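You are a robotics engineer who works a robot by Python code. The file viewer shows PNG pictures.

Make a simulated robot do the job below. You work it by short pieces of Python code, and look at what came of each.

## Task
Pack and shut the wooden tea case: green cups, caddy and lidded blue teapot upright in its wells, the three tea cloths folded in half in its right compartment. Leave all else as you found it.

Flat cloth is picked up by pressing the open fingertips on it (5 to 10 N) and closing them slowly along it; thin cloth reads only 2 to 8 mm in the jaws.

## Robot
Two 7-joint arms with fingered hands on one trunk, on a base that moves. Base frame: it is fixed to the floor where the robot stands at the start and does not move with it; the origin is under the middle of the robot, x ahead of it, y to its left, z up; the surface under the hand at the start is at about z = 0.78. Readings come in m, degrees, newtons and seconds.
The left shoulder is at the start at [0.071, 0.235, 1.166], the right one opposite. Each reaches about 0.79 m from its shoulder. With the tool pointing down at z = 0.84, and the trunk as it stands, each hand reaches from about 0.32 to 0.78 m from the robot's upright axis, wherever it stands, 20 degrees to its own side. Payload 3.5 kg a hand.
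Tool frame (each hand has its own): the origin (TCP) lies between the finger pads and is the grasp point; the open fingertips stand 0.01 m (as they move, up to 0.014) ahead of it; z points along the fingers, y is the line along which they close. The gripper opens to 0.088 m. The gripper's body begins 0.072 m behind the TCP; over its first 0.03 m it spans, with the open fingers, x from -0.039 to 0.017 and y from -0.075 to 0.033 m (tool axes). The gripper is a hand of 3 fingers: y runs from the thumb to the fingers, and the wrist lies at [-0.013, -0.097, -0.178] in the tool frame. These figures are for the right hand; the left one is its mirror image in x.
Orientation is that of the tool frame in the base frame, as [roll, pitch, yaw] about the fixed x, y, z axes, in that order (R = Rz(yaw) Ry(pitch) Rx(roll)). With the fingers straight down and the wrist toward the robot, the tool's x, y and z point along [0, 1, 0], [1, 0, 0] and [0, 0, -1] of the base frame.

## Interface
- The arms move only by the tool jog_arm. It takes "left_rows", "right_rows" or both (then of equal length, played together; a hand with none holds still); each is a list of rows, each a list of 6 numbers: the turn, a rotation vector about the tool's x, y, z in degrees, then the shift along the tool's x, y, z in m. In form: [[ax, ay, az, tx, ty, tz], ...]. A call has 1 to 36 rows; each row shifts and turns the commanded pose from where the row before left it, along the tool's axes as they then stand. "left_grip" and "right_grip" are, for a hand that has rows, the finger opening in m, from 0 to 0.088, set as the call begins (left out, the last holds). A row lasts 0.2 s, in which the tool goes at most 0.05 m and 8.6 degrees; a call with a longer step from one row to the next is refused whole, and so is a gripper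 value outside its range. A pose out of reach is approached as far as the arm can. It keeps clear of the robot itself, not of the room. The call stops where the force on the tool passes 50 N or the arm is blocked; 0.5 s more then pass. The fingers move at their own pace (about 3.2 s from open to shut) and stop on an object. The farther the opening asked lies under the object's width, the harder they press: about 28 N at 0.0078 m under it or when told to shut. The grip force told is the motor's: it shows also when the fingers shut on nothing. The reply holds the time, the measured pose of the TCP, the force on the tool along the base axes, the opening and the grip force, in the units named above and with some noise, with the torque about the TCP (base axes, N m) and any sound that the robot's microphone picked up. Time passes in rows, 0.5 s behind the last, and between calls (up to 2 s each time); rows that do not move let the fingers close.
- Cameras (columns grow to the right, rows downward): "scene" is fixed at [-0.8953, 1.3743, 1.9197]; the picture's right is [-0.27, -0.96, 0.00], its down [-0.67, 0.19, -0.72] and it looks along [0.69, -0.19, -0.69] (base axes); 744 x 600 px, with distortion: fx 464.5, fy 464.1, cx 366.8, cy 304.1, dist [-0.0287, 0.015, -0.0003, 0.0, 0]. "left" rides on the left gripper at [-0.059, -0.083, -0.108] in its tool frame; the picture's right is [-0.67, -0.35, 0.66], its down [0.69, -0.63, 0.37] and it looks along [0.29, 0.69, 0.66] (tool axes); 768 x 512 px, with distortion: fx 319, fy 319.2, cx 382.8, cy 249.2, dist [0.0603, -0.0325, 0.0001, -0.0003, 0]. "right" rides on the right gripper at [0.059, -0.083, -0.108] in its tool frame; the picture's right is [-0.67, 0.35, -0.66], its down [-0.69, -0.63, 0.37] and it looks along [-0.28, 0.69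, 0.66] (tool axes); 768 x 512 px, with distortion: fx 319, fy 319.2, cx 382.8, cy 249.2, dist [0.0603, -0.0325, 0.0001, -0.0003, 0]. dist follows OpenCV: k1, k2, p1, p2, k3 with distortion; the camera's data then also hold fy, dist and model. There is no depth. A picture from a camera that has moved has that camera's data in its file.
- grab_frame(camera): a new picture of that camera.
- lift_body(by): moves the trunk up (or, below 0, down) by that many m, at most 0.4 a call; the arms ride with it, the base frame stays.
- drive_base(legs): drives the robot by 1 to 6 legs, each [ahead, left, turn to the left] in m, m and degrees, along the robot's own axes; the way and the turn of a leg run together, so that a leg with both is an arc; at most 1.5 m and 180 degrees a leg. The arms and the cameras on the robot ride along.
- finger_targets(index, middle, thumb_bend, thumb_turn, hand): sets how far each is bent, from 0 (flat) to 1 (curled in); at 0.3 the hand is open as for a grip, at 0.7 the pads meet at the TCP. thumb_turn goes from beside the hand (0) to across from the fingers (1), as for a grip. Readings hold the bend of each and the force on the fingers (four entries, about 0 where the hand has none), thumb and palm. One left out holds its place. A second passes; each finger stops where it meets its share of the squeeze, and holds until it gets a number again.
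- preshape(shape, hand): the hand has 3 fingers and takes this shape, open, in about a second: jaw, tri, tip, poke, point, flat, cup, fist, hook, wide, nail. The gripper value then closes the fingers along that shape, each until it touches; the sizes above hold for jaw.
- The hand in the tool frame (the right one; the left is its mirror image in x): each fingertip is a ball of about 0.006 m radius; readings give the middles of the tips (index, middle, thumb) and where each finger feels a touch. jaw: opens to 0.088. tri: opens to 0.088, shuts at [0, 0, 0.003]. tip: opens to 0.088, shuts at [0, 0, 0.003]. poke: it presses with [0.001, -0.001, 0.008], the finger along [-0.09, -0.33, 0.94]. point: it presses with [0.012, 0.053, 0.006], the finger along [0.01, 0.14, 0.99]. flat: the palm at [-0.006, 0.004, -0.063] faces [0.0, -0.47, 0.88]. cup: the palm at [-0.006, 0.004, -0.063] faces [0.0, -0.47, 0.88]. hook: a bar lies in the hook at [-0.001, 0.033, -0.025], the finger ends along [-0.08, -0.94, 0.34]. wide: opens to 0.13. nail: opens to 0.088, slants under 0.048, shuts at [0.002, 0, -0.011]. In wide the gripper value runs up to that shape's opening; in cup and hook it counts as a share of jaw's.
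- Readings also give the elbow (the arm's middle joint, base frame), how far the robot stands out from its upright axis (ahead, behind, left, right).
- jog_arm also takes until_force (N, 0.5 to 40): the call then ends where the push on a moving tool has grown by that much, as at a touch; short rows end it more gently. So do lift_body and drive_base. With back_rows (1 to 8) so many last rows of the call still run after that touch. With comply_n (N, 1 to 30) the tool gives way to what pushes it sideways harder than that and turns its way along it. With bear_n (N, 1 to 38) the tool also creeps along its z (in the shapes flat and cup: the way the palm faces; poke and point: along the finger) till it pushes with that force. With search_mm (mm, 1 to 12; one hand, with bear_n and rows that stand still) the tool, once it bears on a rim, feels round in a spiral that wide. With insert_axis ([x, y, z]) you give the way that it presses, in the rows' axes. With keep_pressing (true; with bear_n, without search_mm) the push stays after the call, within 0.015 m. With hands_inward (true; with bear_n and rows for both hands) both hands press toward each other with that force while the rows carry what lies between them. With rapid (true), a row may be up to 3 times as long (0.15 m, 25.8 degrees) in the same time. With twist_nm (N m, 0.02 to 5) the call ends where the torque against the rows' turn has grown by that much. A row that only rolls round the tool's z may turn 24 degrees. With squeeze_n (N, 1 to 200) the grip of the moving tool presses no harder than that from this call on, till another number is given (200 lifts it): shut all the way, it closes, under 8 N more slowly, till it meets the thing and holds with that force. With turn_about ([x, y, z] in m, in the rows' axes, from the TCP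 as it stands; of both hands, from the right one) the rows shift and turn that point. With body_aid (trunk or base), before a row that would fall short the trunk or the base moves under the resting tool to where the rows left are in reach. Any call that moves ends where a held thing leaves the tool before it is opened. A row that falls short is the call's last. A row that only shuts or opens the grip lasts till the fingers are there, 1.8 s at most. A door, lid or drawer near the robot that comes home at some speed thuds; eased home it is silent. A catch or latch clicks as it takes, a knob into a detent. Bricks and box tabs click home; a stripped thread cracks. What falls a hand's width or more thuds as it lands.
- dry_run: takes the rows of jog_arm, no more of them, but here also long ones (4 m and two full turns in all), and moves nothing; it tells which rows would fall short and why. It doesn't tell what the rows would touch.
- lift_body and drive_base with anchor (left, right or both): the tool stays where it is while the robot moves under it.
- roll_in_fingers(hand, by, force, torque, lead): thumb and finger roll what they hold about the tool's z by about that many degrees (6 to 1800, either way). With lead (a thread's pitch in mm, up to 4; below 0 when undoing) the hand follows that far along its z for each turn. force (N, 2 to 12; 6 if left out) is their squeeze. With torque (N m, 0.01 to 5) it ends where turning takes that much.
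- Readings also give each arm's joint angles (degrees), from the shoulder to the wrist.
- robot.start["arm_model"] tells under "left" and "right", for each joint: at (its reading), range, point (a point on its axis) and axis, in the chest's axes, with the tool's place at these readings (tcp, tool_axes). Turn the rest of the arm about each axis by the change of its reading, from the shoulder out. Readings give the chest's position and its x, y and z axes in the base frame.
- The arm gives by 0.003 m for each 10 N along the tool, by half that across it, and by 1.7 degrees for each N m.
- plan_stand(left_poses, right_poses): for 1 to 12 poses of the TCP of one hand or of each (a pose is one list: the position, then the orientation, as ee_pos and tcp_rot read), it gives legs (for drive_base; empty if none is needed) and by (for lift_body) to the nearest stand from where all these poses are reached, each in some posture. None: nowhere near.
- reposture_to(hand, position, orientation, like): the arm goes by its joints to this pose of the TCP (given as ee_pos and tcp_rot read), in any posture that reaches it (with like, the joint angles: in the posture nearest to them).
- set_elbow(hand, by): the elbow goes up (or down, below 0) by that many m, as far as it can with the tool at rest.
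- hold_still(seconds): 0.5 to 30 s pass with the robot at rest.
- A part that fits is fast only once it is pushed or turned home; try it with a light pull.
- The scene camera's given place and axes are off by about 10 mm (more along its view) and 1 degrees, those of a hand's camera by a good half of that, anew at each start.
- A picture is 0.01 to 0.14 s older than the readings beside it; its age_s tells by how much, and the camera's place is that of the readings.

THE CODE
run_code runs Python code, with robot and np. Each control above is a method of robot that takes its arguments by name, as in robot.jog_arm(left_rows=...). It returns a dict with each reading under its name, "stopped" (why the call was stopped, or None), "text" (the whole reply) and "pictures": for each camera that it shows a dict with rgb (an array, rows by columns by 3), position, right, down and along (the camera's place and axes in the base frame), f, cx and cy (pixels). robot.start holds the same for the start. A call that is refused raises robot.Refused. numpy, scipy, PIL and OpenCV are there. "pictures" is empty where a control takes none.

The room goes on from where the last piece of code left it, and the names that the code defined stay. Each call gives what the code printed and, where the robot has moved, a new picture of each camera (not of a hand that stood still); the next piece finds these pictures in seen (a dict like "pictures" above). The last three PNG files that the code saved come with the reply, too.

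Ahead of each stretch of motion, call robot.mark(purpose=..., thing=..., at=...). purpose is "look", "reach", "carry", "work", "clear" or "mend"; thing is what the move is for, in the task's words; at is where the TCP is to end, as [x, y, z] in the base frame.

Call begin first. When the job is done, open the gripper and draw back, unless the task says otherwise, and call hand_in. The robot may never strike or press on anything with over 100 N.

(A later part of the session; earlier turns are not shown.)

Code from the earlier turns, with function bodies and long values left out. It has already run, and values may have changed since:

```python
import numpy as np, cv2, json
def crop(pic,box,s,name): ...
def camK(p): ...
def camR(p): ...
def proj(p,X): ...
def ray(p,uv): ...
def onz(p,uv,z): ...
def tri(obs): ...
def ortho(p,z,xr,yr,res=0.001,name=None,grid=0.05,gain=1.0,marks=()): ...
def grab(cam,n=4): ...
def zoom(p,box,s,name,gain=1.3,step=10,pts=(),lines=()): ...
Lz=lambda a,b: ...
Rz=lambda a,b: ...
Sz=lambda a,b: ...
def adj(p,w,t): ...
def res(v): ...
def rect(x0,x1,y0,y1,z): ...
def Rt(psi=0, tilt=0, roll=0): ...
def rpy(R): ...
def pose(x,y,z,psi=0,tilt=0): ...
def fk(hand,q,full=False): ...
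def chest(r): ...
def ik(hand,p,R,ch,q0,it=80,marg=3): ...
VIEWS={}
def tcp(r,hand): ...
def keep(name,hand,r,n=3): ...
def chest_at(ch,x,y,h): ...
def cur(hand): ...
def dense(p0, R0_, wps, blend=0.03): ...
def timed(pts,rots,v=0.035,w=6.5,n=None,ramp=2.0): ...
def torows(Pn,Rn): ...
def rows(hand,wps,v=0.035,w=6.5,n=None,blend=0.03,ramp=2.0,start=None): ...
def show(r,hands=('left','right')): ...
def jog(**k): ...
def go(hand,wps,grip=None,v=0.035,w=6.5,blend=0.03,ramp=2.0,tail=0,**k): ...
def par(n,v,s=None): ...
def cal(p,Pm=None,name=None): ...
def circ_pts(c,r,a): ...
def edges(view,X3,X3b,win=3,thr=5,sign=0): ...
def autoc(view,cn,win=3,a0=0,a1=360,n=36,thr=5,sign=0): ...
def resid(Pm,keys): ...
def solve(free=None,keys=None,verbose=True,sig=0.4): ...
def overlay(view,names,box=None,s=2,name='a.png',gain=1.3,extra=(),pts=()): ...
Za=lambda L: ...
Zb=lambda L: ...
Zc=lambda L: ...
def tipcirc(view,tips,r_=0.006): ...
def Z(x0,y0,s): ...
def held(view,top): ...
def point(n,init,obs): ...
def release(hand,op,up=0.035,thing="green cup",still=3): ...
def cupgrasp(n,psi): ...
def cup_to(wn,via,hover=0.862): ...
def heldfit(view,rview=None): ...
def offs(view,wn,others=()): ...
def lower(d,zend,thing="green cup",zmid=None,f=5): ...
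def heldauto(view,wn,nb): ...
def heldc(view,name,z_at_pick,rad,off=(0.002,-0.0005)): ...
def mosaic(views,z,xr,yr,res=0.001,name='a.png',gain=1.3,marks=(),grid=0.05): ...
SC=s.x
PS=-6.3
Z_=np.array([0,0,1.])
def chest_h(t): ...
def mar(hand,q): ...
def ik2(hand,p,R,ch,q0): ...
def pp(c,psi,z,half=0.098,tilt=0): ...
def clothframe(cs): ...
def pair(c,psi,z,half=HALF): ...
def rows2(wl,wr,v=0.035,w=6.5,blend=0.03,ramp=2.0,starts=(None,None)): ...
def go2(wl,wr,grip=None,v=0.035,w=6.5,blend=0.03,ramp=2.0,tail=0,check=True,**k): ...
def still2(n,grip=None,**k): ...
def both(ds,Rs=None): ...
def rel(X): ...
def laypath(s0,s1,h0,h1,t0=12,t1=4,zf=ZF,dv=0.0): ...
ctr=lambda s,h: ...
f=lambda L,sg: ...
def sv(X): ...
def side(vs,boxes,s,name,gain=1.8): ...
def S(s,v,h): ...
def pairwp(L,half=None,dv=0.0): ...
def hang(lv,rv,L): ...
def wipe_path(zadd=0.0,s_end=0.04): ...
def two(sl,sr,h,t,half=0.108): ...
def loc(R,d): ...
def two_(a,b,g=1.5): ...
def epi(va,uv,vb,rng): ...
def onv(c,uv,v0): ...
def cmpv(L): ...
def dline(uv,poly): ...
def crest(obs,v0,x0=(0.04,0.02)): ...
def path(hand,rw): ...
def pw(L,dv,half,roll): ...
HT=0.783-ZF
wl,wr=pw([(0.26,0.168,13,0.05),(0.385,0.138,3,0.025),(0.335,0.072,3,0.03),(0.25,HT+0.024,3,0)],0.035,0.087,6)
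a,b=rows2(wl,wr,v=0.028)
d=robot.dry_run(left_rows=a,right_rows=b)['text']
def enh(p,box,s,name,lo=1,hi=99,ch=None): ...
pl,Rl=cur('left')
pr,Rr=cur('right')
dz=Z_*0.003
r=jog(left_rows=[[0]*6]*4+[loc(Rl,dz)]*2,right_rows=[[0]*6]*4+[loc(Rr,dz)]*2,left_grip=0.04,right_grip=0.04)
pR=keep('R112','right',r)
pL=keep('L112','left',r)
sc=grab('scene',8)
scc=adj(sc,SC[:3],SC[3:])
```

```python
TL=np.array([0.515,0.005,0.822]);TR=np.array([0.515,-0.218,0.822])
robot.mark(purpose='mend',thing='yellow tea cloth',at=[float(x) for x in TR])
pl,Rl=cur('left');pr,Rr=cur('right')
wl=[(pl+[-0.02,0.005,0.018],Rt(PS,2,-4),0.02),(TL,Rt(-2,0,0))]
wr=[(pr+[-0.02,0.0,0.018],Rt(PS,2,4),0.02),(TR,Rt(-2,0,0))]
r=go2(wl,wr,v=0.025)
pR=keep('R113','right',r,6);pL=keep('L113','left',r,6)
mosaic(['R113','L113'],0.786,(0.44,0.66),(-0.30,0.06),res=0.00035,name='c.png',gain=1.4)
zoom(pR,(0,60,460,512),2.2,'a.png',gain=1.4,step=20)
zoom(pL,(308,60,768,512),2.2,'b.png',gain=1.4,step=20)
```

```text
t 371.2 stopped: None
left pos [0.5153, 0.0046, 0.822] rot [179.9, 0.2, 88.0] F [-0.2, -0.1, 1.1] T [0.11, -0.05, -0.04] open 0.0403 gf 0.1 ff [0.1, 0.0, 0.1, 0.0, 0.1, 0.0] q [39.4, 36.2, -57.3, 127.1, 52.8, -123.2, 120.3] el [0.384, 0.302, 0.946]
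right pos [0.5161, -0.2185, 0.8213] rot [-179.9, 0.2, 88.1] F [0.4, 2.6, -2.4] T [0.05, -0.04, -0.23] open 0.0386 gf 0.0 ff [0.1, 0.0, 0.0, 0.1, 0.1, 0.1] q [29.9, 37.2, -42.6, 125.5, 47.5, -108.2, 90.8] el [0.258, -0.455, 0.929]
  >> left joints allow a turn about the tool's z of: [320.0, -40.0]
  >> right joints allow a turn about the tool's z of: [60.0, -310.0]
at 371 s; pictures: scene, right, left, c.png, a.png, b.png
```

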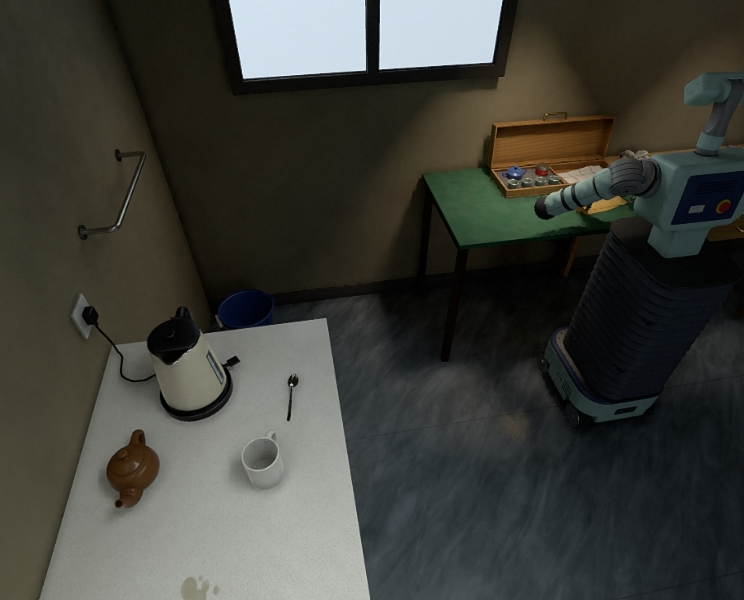

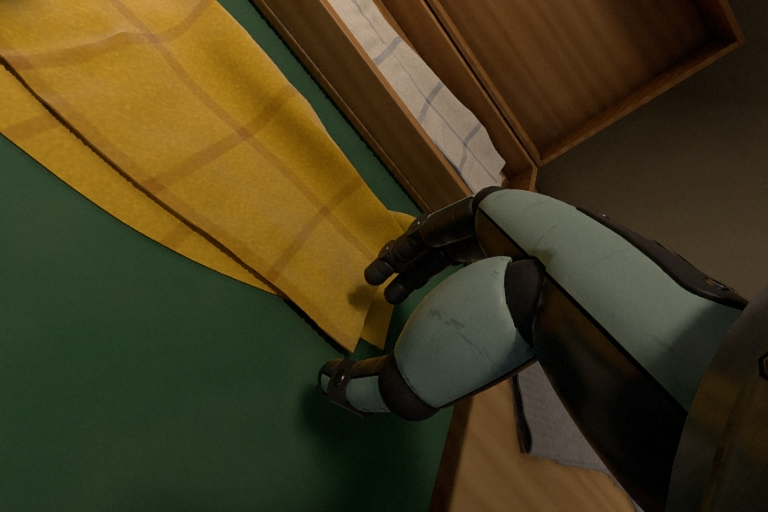

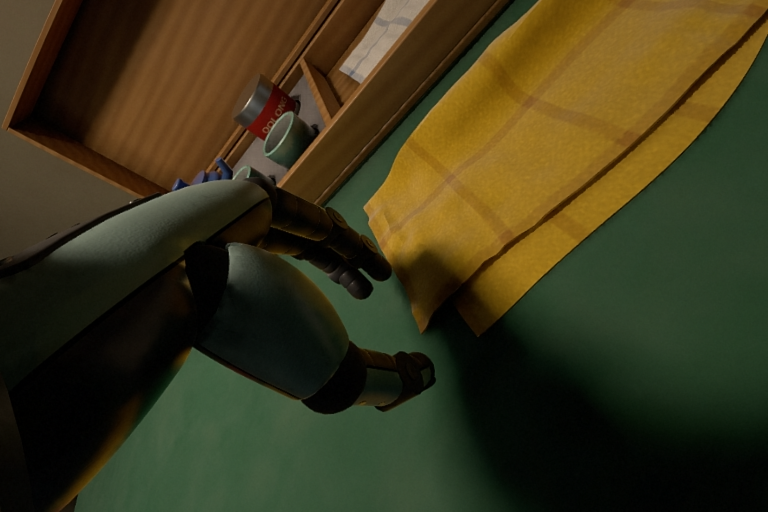

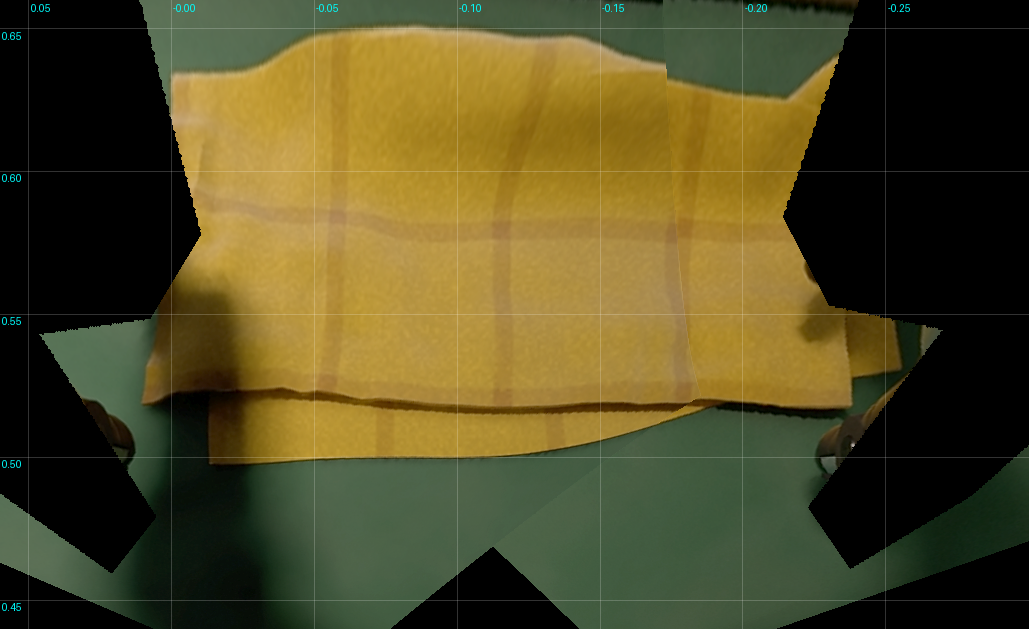

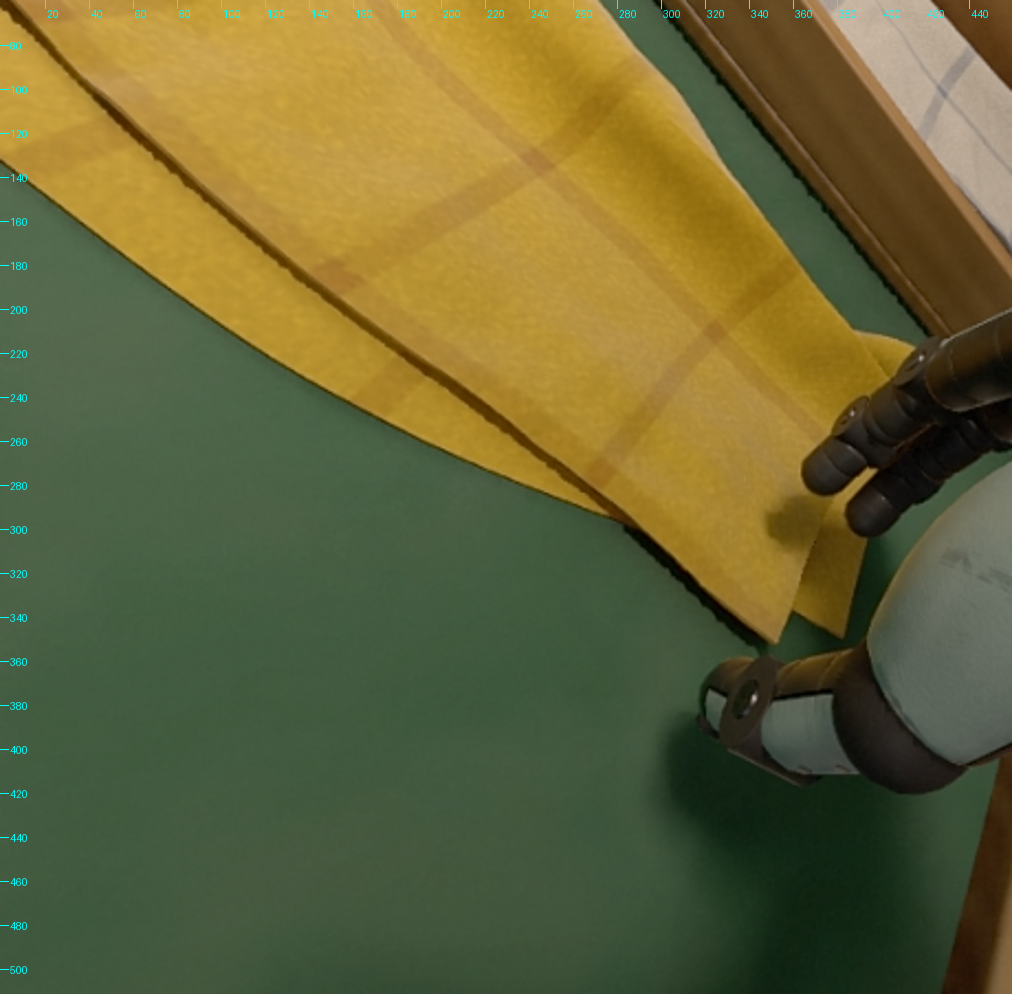

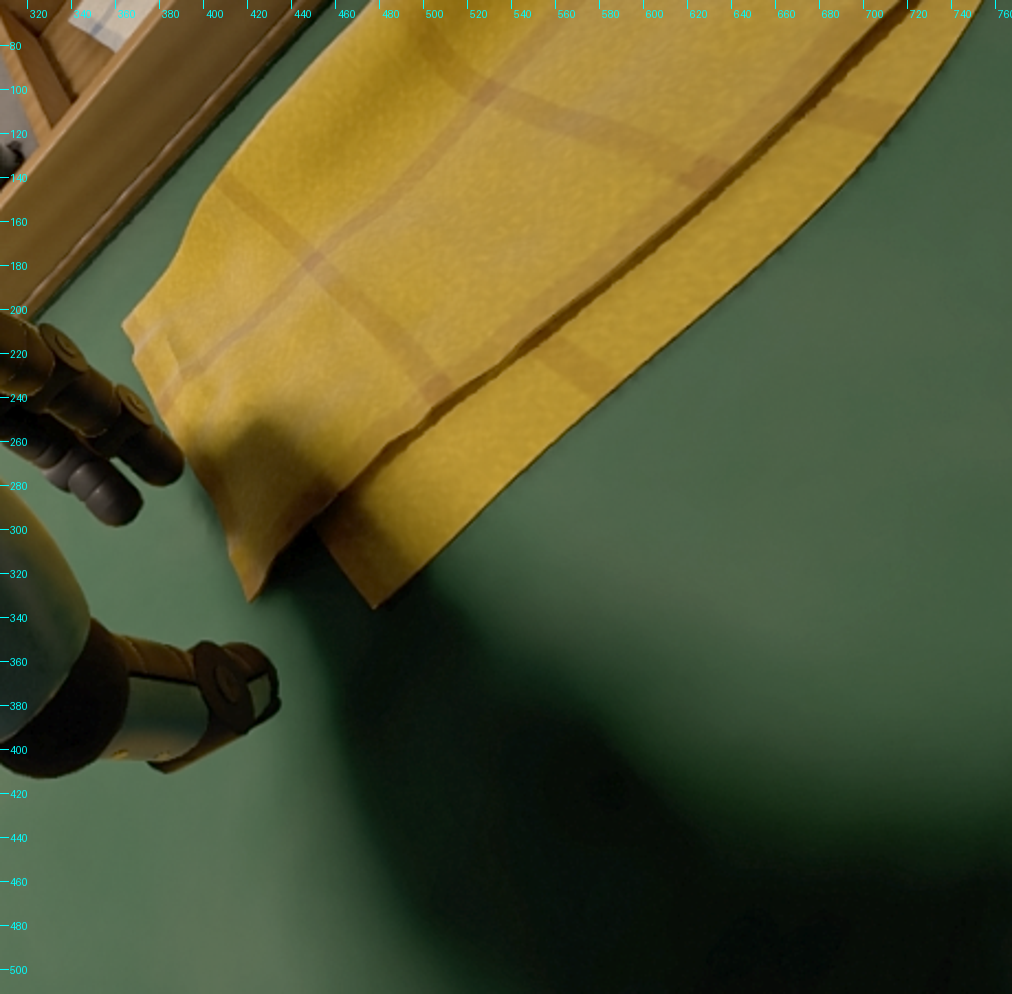

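```python
cl,cr=cal('L113'),cal('R113')
zoom(pR,(290,280,400,370),9,'a.png',gain=1.6,step=10)
zoom(pL,(390,260,500,350),9,'b.png',gain=1.8,step=10)
for n,c,uv in [('UL',cl,(421,333)),('LL',cl,(477,336)),('L inter',cl,(451,299)),('UL side',cl,(400,272)),('UR',cr,(353,352)),('LR',cr,(383,349)),('R inter',cr,(360,336)),('R inter2',cr,(282,296))]:
    print(n,[onz(c,uv,z)[0].round(4).tolist() for z in(0.784,0.788)])
for n,a_,b_ in [('edge mid stripe',(633,143),(150,193)),('cross mid',(529,102),(244,133)),('lower edge mid',(712,117),(168,248))]:
    X,e=tri([(cl,a_),(cr,b_)]);print(n,X.round(4),np.abs(e).max())
import types
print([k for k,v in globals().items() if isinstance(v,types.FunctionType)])
print(r['left_fingertips'],r['right_fingertips'])
```

```text
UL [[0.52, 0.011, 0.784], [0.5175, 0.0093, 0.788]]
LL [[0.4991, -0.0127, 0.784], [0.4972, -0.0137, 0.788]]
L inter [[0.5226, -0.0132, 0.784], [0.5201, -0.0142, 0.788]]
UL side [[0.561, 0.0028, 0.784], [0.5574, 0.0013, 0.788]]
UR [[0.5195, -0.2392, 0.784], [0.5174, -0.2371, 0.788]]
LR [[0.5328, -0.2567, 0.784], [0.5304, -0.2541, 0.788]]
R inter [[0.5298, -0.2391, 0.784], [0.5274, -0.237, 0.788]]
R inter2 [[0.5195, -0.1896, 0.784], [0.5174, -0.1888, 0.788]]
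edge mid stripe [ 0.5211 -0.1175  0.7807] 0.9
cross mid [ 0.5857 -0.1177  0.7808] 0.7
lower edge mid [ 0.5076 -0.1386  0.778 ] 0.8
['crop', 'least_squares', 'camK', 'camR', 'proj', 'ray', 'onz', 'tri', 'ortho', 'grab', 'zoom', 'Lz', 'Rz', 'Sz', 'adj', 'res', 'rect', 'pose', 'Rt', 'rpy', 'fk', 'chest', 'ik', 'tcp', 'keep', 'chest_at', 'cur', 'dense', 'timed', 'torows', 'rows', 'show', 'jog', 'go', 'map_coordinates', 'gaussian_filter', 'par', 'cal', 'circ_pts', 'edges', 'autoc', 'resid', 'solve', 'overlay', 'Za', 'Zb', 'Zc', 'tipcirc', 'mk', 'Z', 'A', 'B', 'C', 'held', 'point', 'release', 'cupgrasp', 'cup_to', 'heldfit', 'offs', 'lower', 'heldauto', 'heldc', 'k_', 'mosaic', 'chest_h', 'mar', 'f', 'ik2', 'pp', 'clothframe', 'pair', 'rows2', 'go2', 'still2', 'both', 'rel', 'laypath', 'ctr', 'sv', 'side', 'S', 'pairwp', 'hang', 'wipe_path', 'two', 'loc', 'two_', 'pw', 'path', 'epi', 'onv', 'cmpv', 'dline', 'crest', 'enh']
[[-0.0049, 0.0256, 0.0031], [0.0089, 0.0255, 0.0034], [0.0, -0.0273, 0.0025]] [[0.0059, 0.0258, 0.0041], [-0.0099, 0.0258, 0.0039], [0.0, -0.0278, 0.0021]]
at 371 s; pictures: a.png, b.png
```

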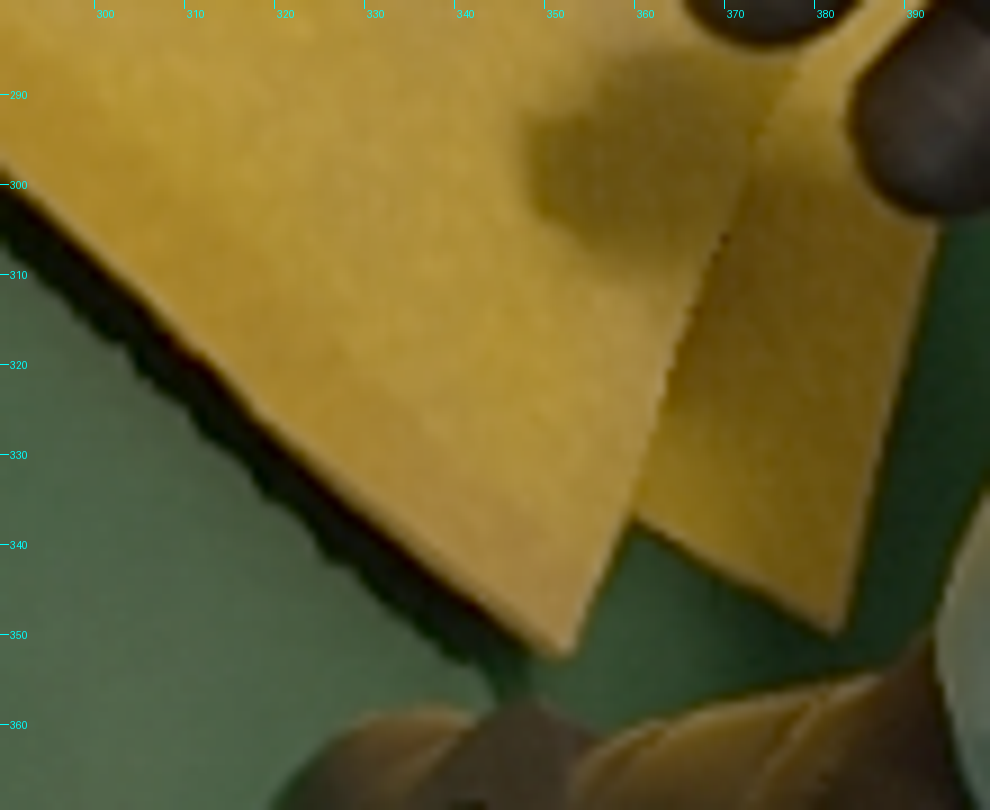

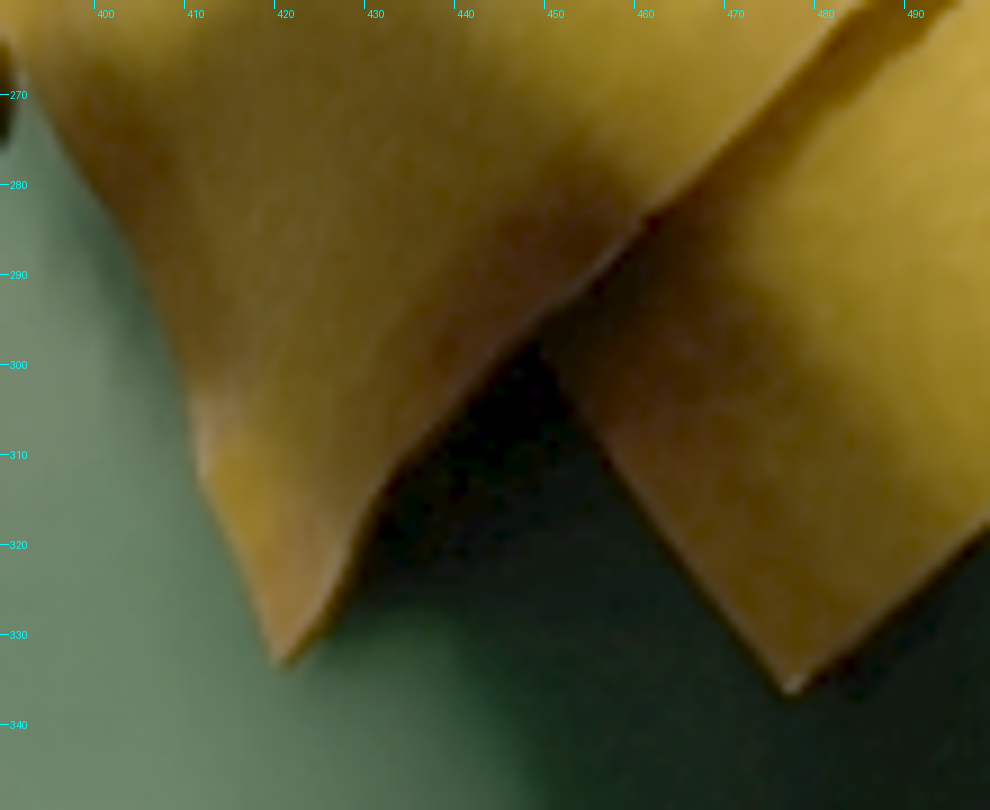

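```python
tipL=np.array(r['left_fingertips'][2]);tipR=np.array(r['right_fingertips'][2])
RL=Rt(-2,10,0);RR=Rt(-2,10,0)
thL=np.array([0.528,-0.001,0.798]);thR=np.array([0.5225,-0.230,0.798])
TL=thL-RL@tipL;TR=thR-RR@tipR
# dry-run the later drag
a,b=rows2([(TL,RL),(TL+[-0.07,0,-0.008],RL)],[(TR,RR),(TR+[-0.07,0,-0.008],RR)],v=0.02,blend=0.001)
print(robot.dry_run(left_rows=a,right_rows=b)['text'])
robot.mark(purpose='mend',thing='yellow tea cloth',at=[float(x) for x in TR])
r=go2([(TL,RL)],[(TR,RR)],v=0.014,w=4)
pR=keep('R114','right',r,6);pL=keep('L114','left',r,6)
for h,nm,fn in(('right','R114','a.png'),('left','L114','b.png')):
    p,R=cur(h);c=cal(nm);th=p+R@np.array(r[h+'_fingertips'][2]);foot=np.array([th[0],th[1],0.7865]);print(h,th.round(4))
    u=proj(c,th)[0]
    zoom(VIEWS[nm],(u[0]-70,u[1]-60,u[0]+70,u[1]+60),7,fn,gain=1.8,step=10,pts=[u,proj(c,foot)[0]])
```

```text
every row is in reach
left fingertips at the last pose, as now bent (base frame): [[0.511, -0.008, 0.798], [0.511, 0.006, 0.798], [0.459, -0.001, 0.79]]
right fingertips at the last pose, as now bent (base frame): [[0.506, -0.226, 0.798], [0.505, -0.241, 0.798], [0.453, -0.229, 0.789]]
t 372.7 stopped: None
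left pos [0.5539, -0.0023, 0.805] rot [170.2, 0.0, 88.1] F [-0.3, -0.1, -0.5] T [0.11, -0.05, -0.03] open 0.0403 gf 0.0 ff [0.0, 0.0, 0.0, 0.1, 0.0, 0.0] q [41.3, 36.6, -63.1, 120.4, 35.4, -111.0, 117.6] el [0.39, 0.3, 0.951]
right pos [0.5491, -0.2304, 0.805] rot [170.0, 0.0, 88.0] F [-1.1, -0.1, 0.5] T [0.02, 0.17, 0.07] open 0.0386 gf 0.2 ff [0.0, 0.1, 0.1, 0.1, 0.0, 0.1] q [28.5, 39.8, -45.9, 120.9, 29.4, -90.5, 86.9] el [0.248, -0.466, 0.933]
  >> left joints allow a turn about the tool's z of: [90.0, -60.0]
  >> right joints allow a turn about the tool's z of: [70.0, -70.0]
right [ 0.5221 -0.2295  0.7981]
left [ 0.5274 -0.0014  0.7979]
at 373 s; pictures: scene, right, left, a.png, b.png
```

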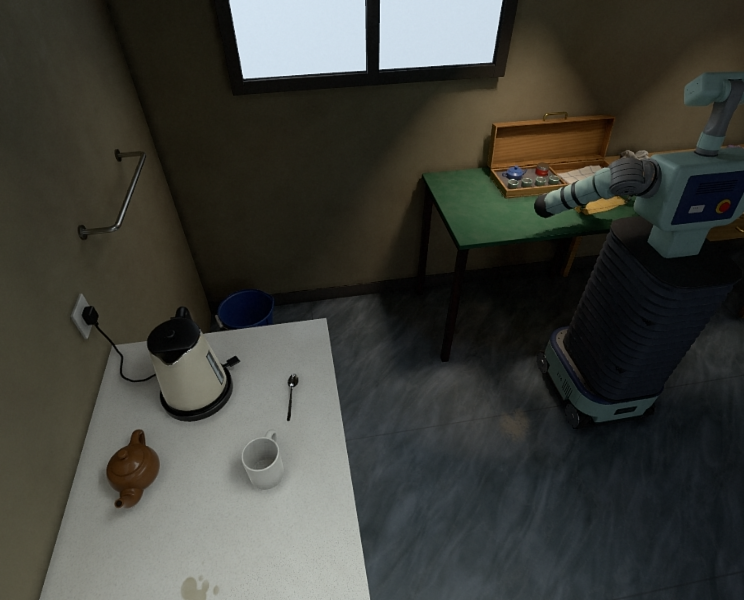

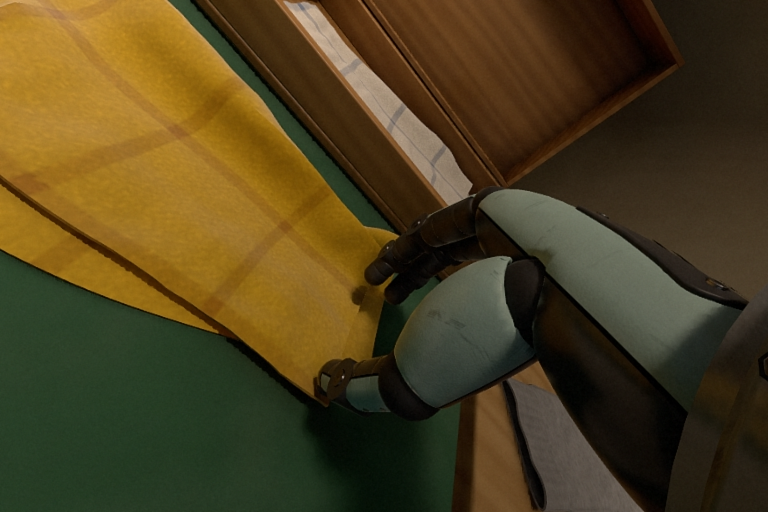

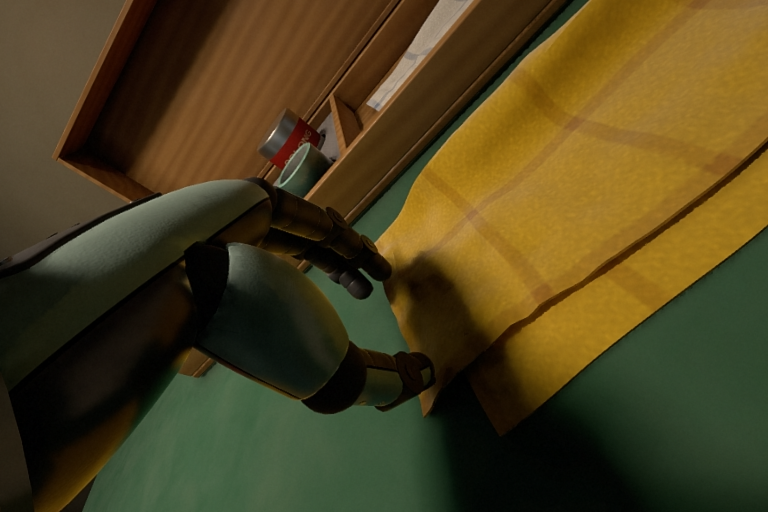

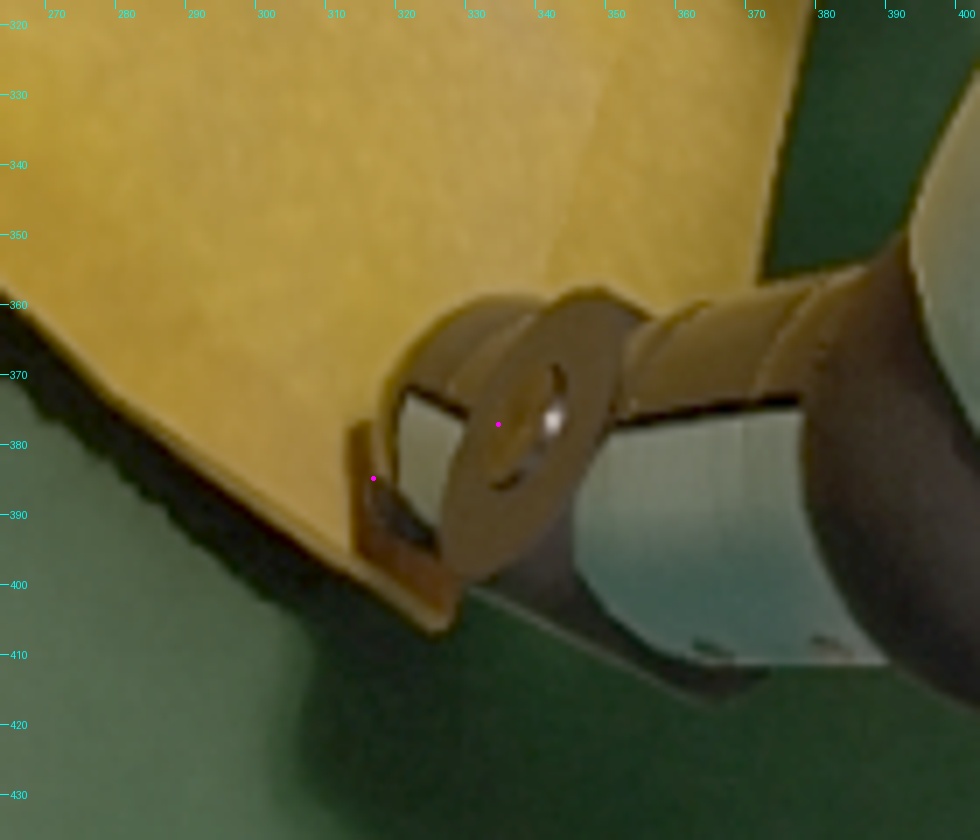

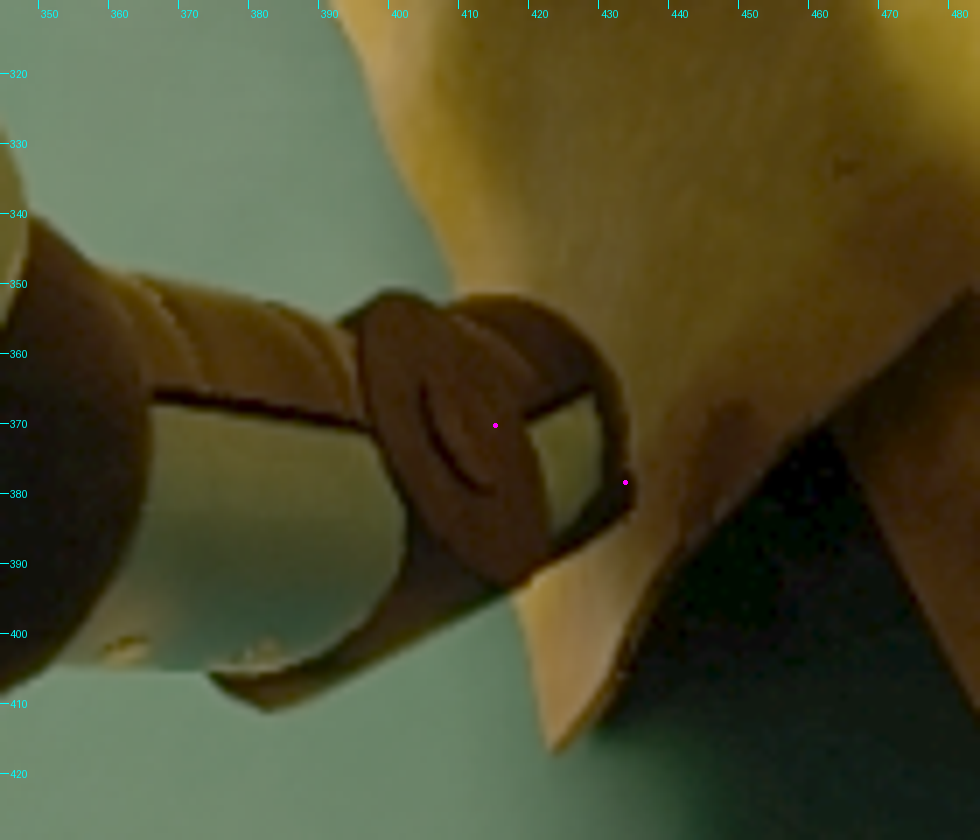

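```python
print(tri([(cal('R113'),(353,352)),(cal('R114'),(326,407))]),tri([(cal('L113'),(421,333)),(cal('L114'),(423.5,417))]),tri([(cal('L113'),(477,336)),(cal('L114'),(501,436))]))
pl,Rl=cur('left');pr,Rr=cur('right')
robot.mark(purpose='mend',thing='yellow tea cloth',at=[float(x) for x in pr+[-0.065,0,-0.009]])
dn=-Z_*0.0025
r=jog(left_rows=[loc(Rl,dn)]*2+[[0]*6]*4,right_rows=[loc(Rr,dn)]*2+[[0]*6]*4,bear_n=4)
for h in('left','right'):
    p,R=cur(h);print(h,[(p+R@np.array(t)).round(4).tolist() for t in r[h+'_fingertips']])
```

```text
(array([ 0.5283, -0.2487,  0.766 ]), [array([-0.5,  0.8]), array([ 0.6, -1.1])]) (array([0.5195, 0.0107, 0.7845]), [array([0.3, 0.3]), array([-0.4, -0.4])]) (array([ 0.5007, -0.0118,  0.7796]), [array([0.8, 0.4]), array([-1.2, -0.8])])
t 374.4 stopped: None
left pos [0.5549, -0.0023, 0.7949] rot [170.3, 0.0, 88.1] F [-0.7, 0.0, 3.9] T [0.23, 0.33, 0.0] open 0.0403 gf 0.2 ff [0.1, 0.0, 0.0, 0.0, 0.0, 0.0] q [41.1, 36.5, -64.0, 118.6, 33.7, -108.5, 117.1] el [0.389, 0.3, 0.95]
right pos [0.5497, -0.2302, 0.7956] rot [170.1, 0.0, 88.0] F [-1.8, 1.2, 3.4] T [-0.13, 0.08, -0.13] open 0.0393 gf 0.1 ff [0.1, 0.0, 0.0, 0.0, 0.0, 0.1] q [28.2, 39.5, -46.6, 119.1, 27.9, -88.4, 86.5] el [0.247, -0.465, 0.931]
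  >> left_mean force: [-1.01, 0.36, 2.02]
  >> right_mean force: [-0.67, 1.01, 1.05]
  >> left joints allow a turn about the tool's z of: [240.0, -60.0]
  >> right joints allow a turn about the tool's z of: [70.0, -70.0]
left [[0.5805, -0.0081, 0.7962], [0.5809, 0.0057, 0.7958], [0.5306, -0.0014, 0.7887]]
right [[0.576, -0.2252, 0.796], [0.5754, -0.241, 0.7962], [0.5227, -0.2293, 0.7888]]
at 374 s; pictures: scene, right, left
```

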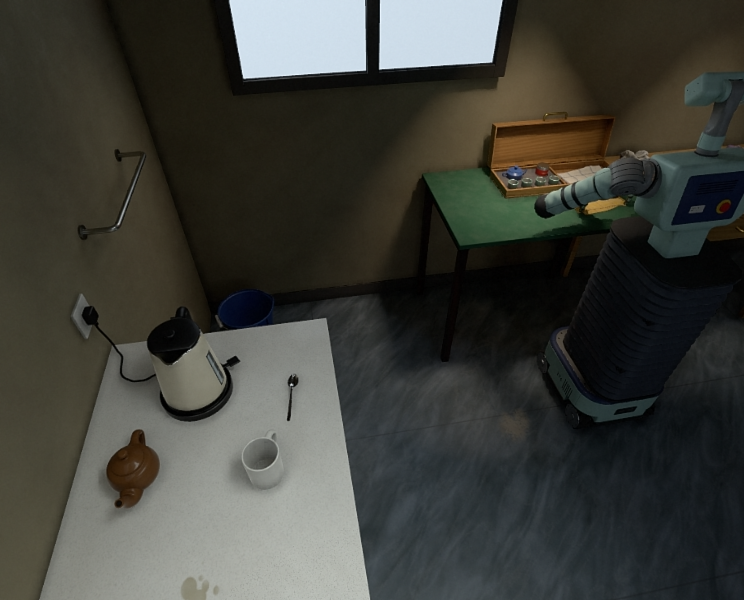

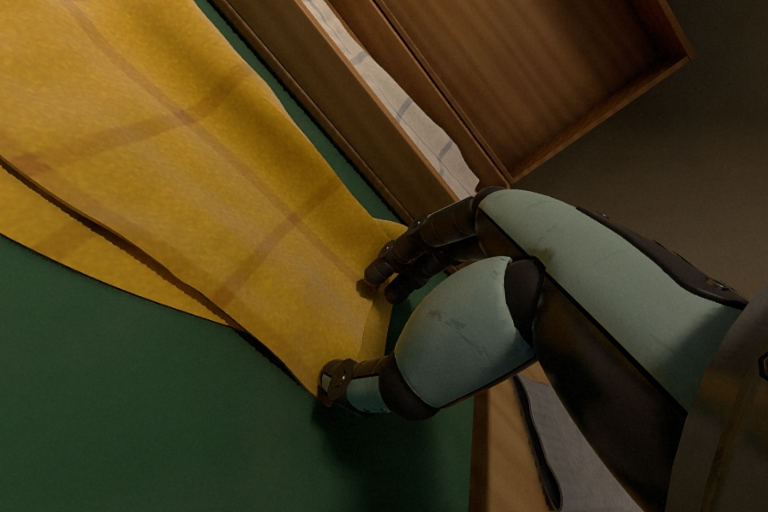

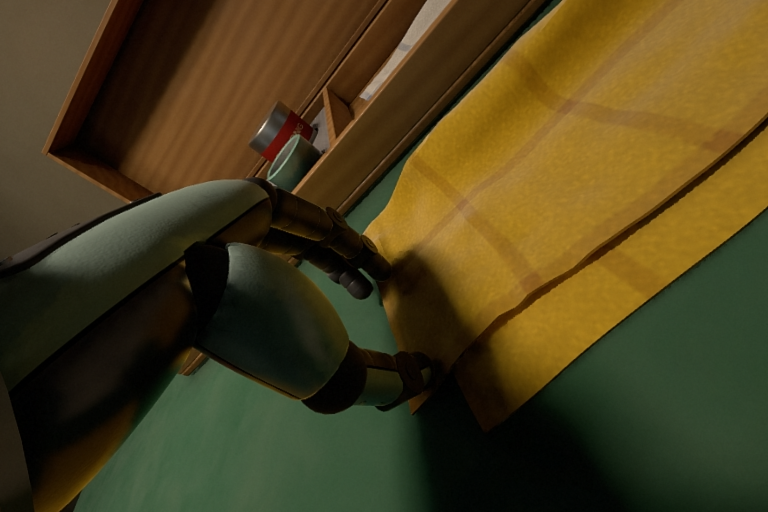

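```python
pl,Rl=cur('left');pr,Rr=cur('right')
w=[0.003,0.005,0.006,0.006,0.006,0.004]
r=jog(left_rows=[loc(Rl,np.array([-x,0,0])) for x in w],right_rows=[loc(Rr,np.array([-x,0,0])) for x in w],bear_n=4)
for h in('left','right'):
    p,R=cur(h);print(h,[(p+R@np.array(t)).round(4).tolist() for t in r[h+'_fingertips']])
pR=keep('R115','right',r,4);pL=keep('L115','left',r,4)
mosaic(['R115','L115'],0.785,(0.44,0.66),(-0.30,0.06),res=0.00035,name='c.png',gain=1.4)
```

```text
t 376.1 stopped: None
left pos [0.5273, -0.002, 0.7945] rot [170.1, 0.0, 88.1] F [7.0, 0.7, 8.8] T [0.22, 0.5, -0.19] open 0.0398 gf 0.0 ff [0.0, 0.0, 0.0, 0.0, 0.0, 0.0] q [37.1, 35.3, -64.3, 122.8, 31.9, -113.7, 118.9] el [0.371, 0.3, 0.935]
right pos [0.5229, -0.2303, 0.7943] rot [169.9, -0.1, 88.0] F [6.9, 2.2, 8.6] T [0.1, 0.55, -0.13] open 0.0373 gf 0.1 ff [0.1, 0.0, 0.0, 0.0, 0.0, 0.0] q [23.9, 40.3, -46.8, 124.1, 25.4, -90.3, 87.7] el [0.225, -0.469, 0.925]
  >> left joints allow a turn about the tool's z of: [230.0, -60.0]
  >> right joints allow a turn about the tool's z of: [70.0, -70.0]
left [[0.5529, -0.0078, 0.7958], [0.5533, 0.006, 0.7955], [0.5029, -0.0008, 0.7882]]
right [[0.5492, -0.2253, 0.7948], [0.5486, -0.2411, 0.795], [0.5017, -0.2291, 0.7889]]
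at 376 s; pictures: scene, right, left, c.png
```

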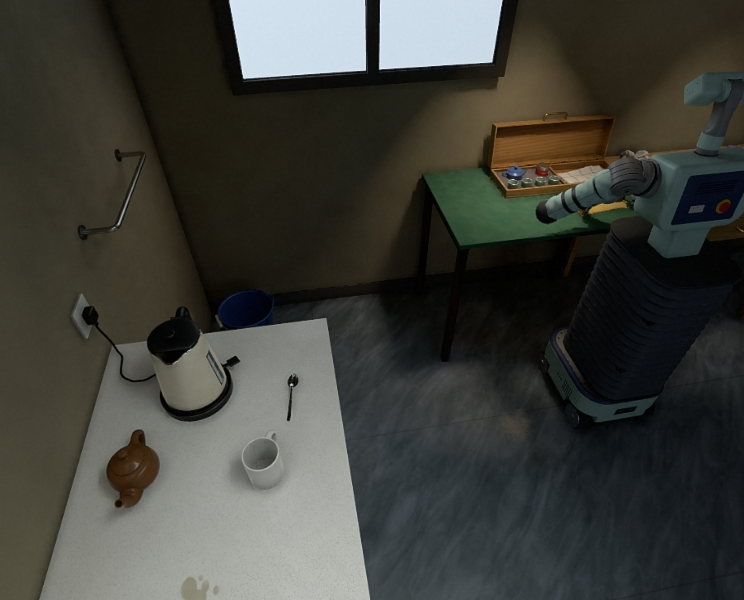

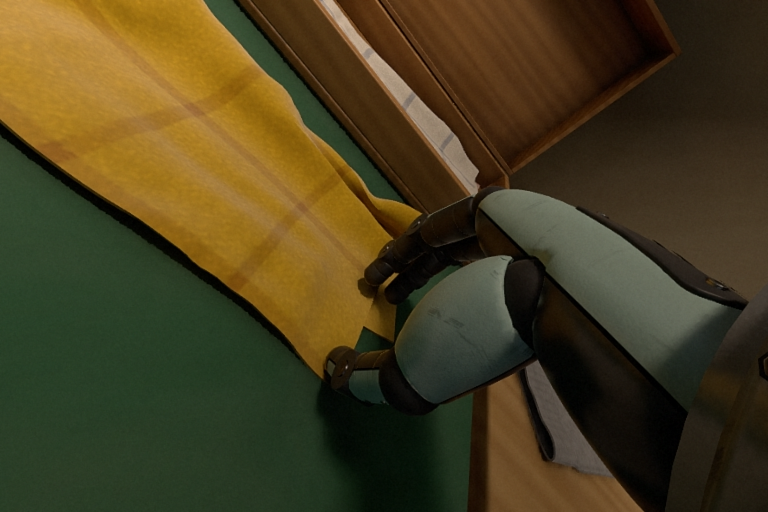

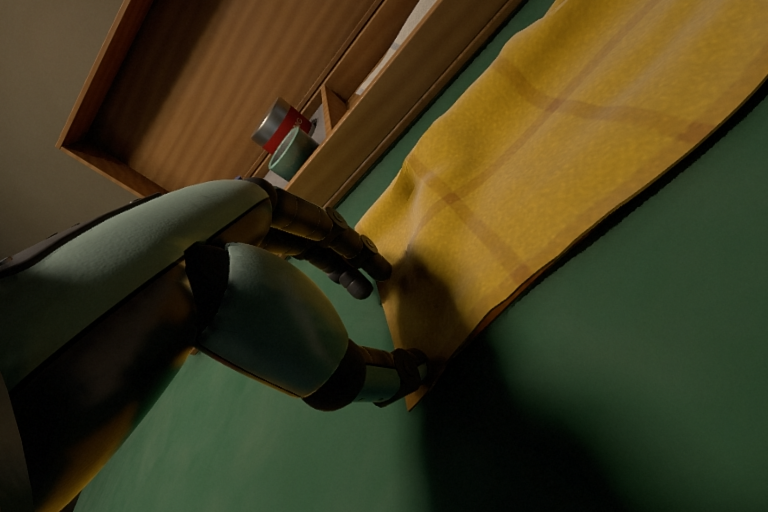

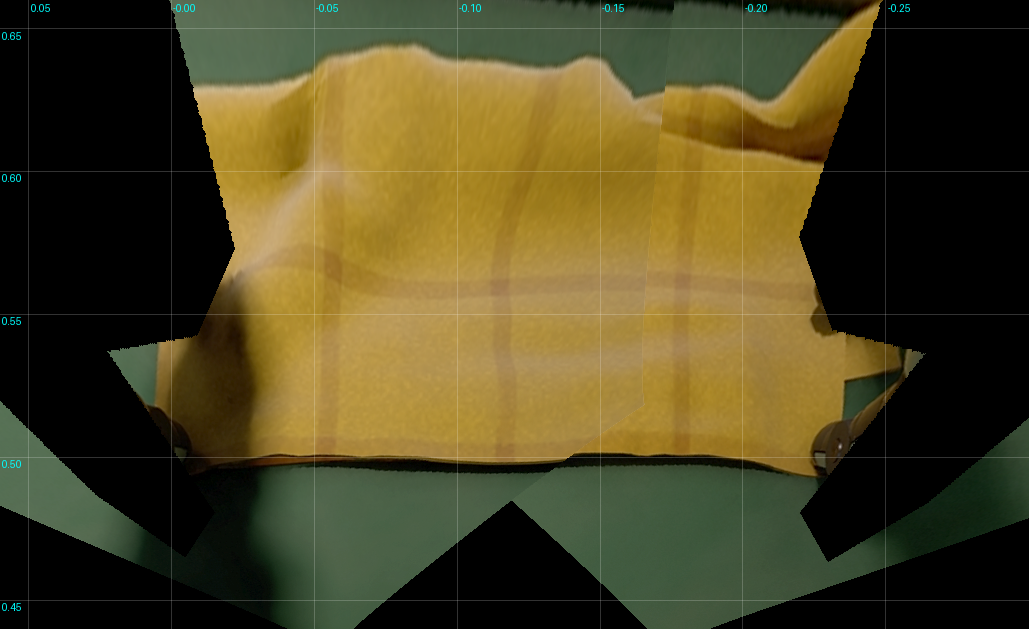

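```python
pl,Rl=cur('left');pr,Rr=cur('right')
w=[0.004,0.007,0.008,0.008,0.008,0.008,0.008,0.007,0.004]
a=[loc(Rl,np.array([-x,0,0.0001])) for x in w];b=[loc(Rr,np.array([-x,0,0.0001])) for x in w]
d=robot.dry_run(left_rows=a,right_rows=b)['text'];print(d);assert d.startswith('every')
r=jog(left_rows=a,right_rows=b,bear_n=3.5)
for h in('left','right'):
    p,R=cur(h);print(h,[(p+R@np.array(t)).round(4).tolist() for t in r[h+'_fingertips']])
pR=keep('R116','right',r,4);pL=keep('L116','left',r,4)
mosaic(['R116','L116'],0.785,(0.40,0.66),(-0.30,0.06),res=0.00035,name='c.png',gain=1.4)
```

```text
every row is in reach
left fingertips at the last pose, as now bent (base frame): [[0.49, -0.008, 0.794], [0.491, 0.006, 0.794], [0.44, -0.001, 0.786]]
right fingertips at the last pose, as now bent (base frame): [[0.485, -0.226, 0.792], [0.485, -0.241, 0.792], [0.438, -0.228, 0.786]]
t 378.4 stopped: None
left pos [0.4656, -0.0018, 0.7949] rot [170.2, 0.1, 88.2] F [3.7, -0.5, 6.3] T [0.33, 0.06, -0.03] open 0.0403 gf 0.1 ff [0.0, 0.0, 0.0, 0.1, 0.0, 0.1] q [28.2, 32.0, -66.3, 130.4, 27.1, -123.4, 121.3] el [0.327, 0.298, 0.905]
right pos [0.4602, -0.2303, 0.7951] rot [170.0, -0.1, 88.0] F [3.3, 1.8, 8.4] T [0.1, 0.29, -0.12] open 0.0437 gf 0.0 ff [0.0, 0.0, 0.0, 0.0, 0.1, 0.1] q [14.5, 42.1, -48.0, 134.2, 19.9, -94.3, 89.7] el [0.175, -0.477, 0.918]
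  >> left joints allow a turn about the tool's z of: [200.0, -60.0]
  >> right joints allow a turn about the tool's z of: [70.0, -80.0]
left [[0.4912, -0.0075, 0.7962], [0.4916, 0.0063, 0.7959], [0.4401, -0.0003, 0.7874]]
right [[0.4865, -0.2253, 0.7956], [0.4859, -0.2411, 0.7957], [0.4317, -0.2294, 0.7885]]
at 379 s; pictures: scene, right, left, c.png
```

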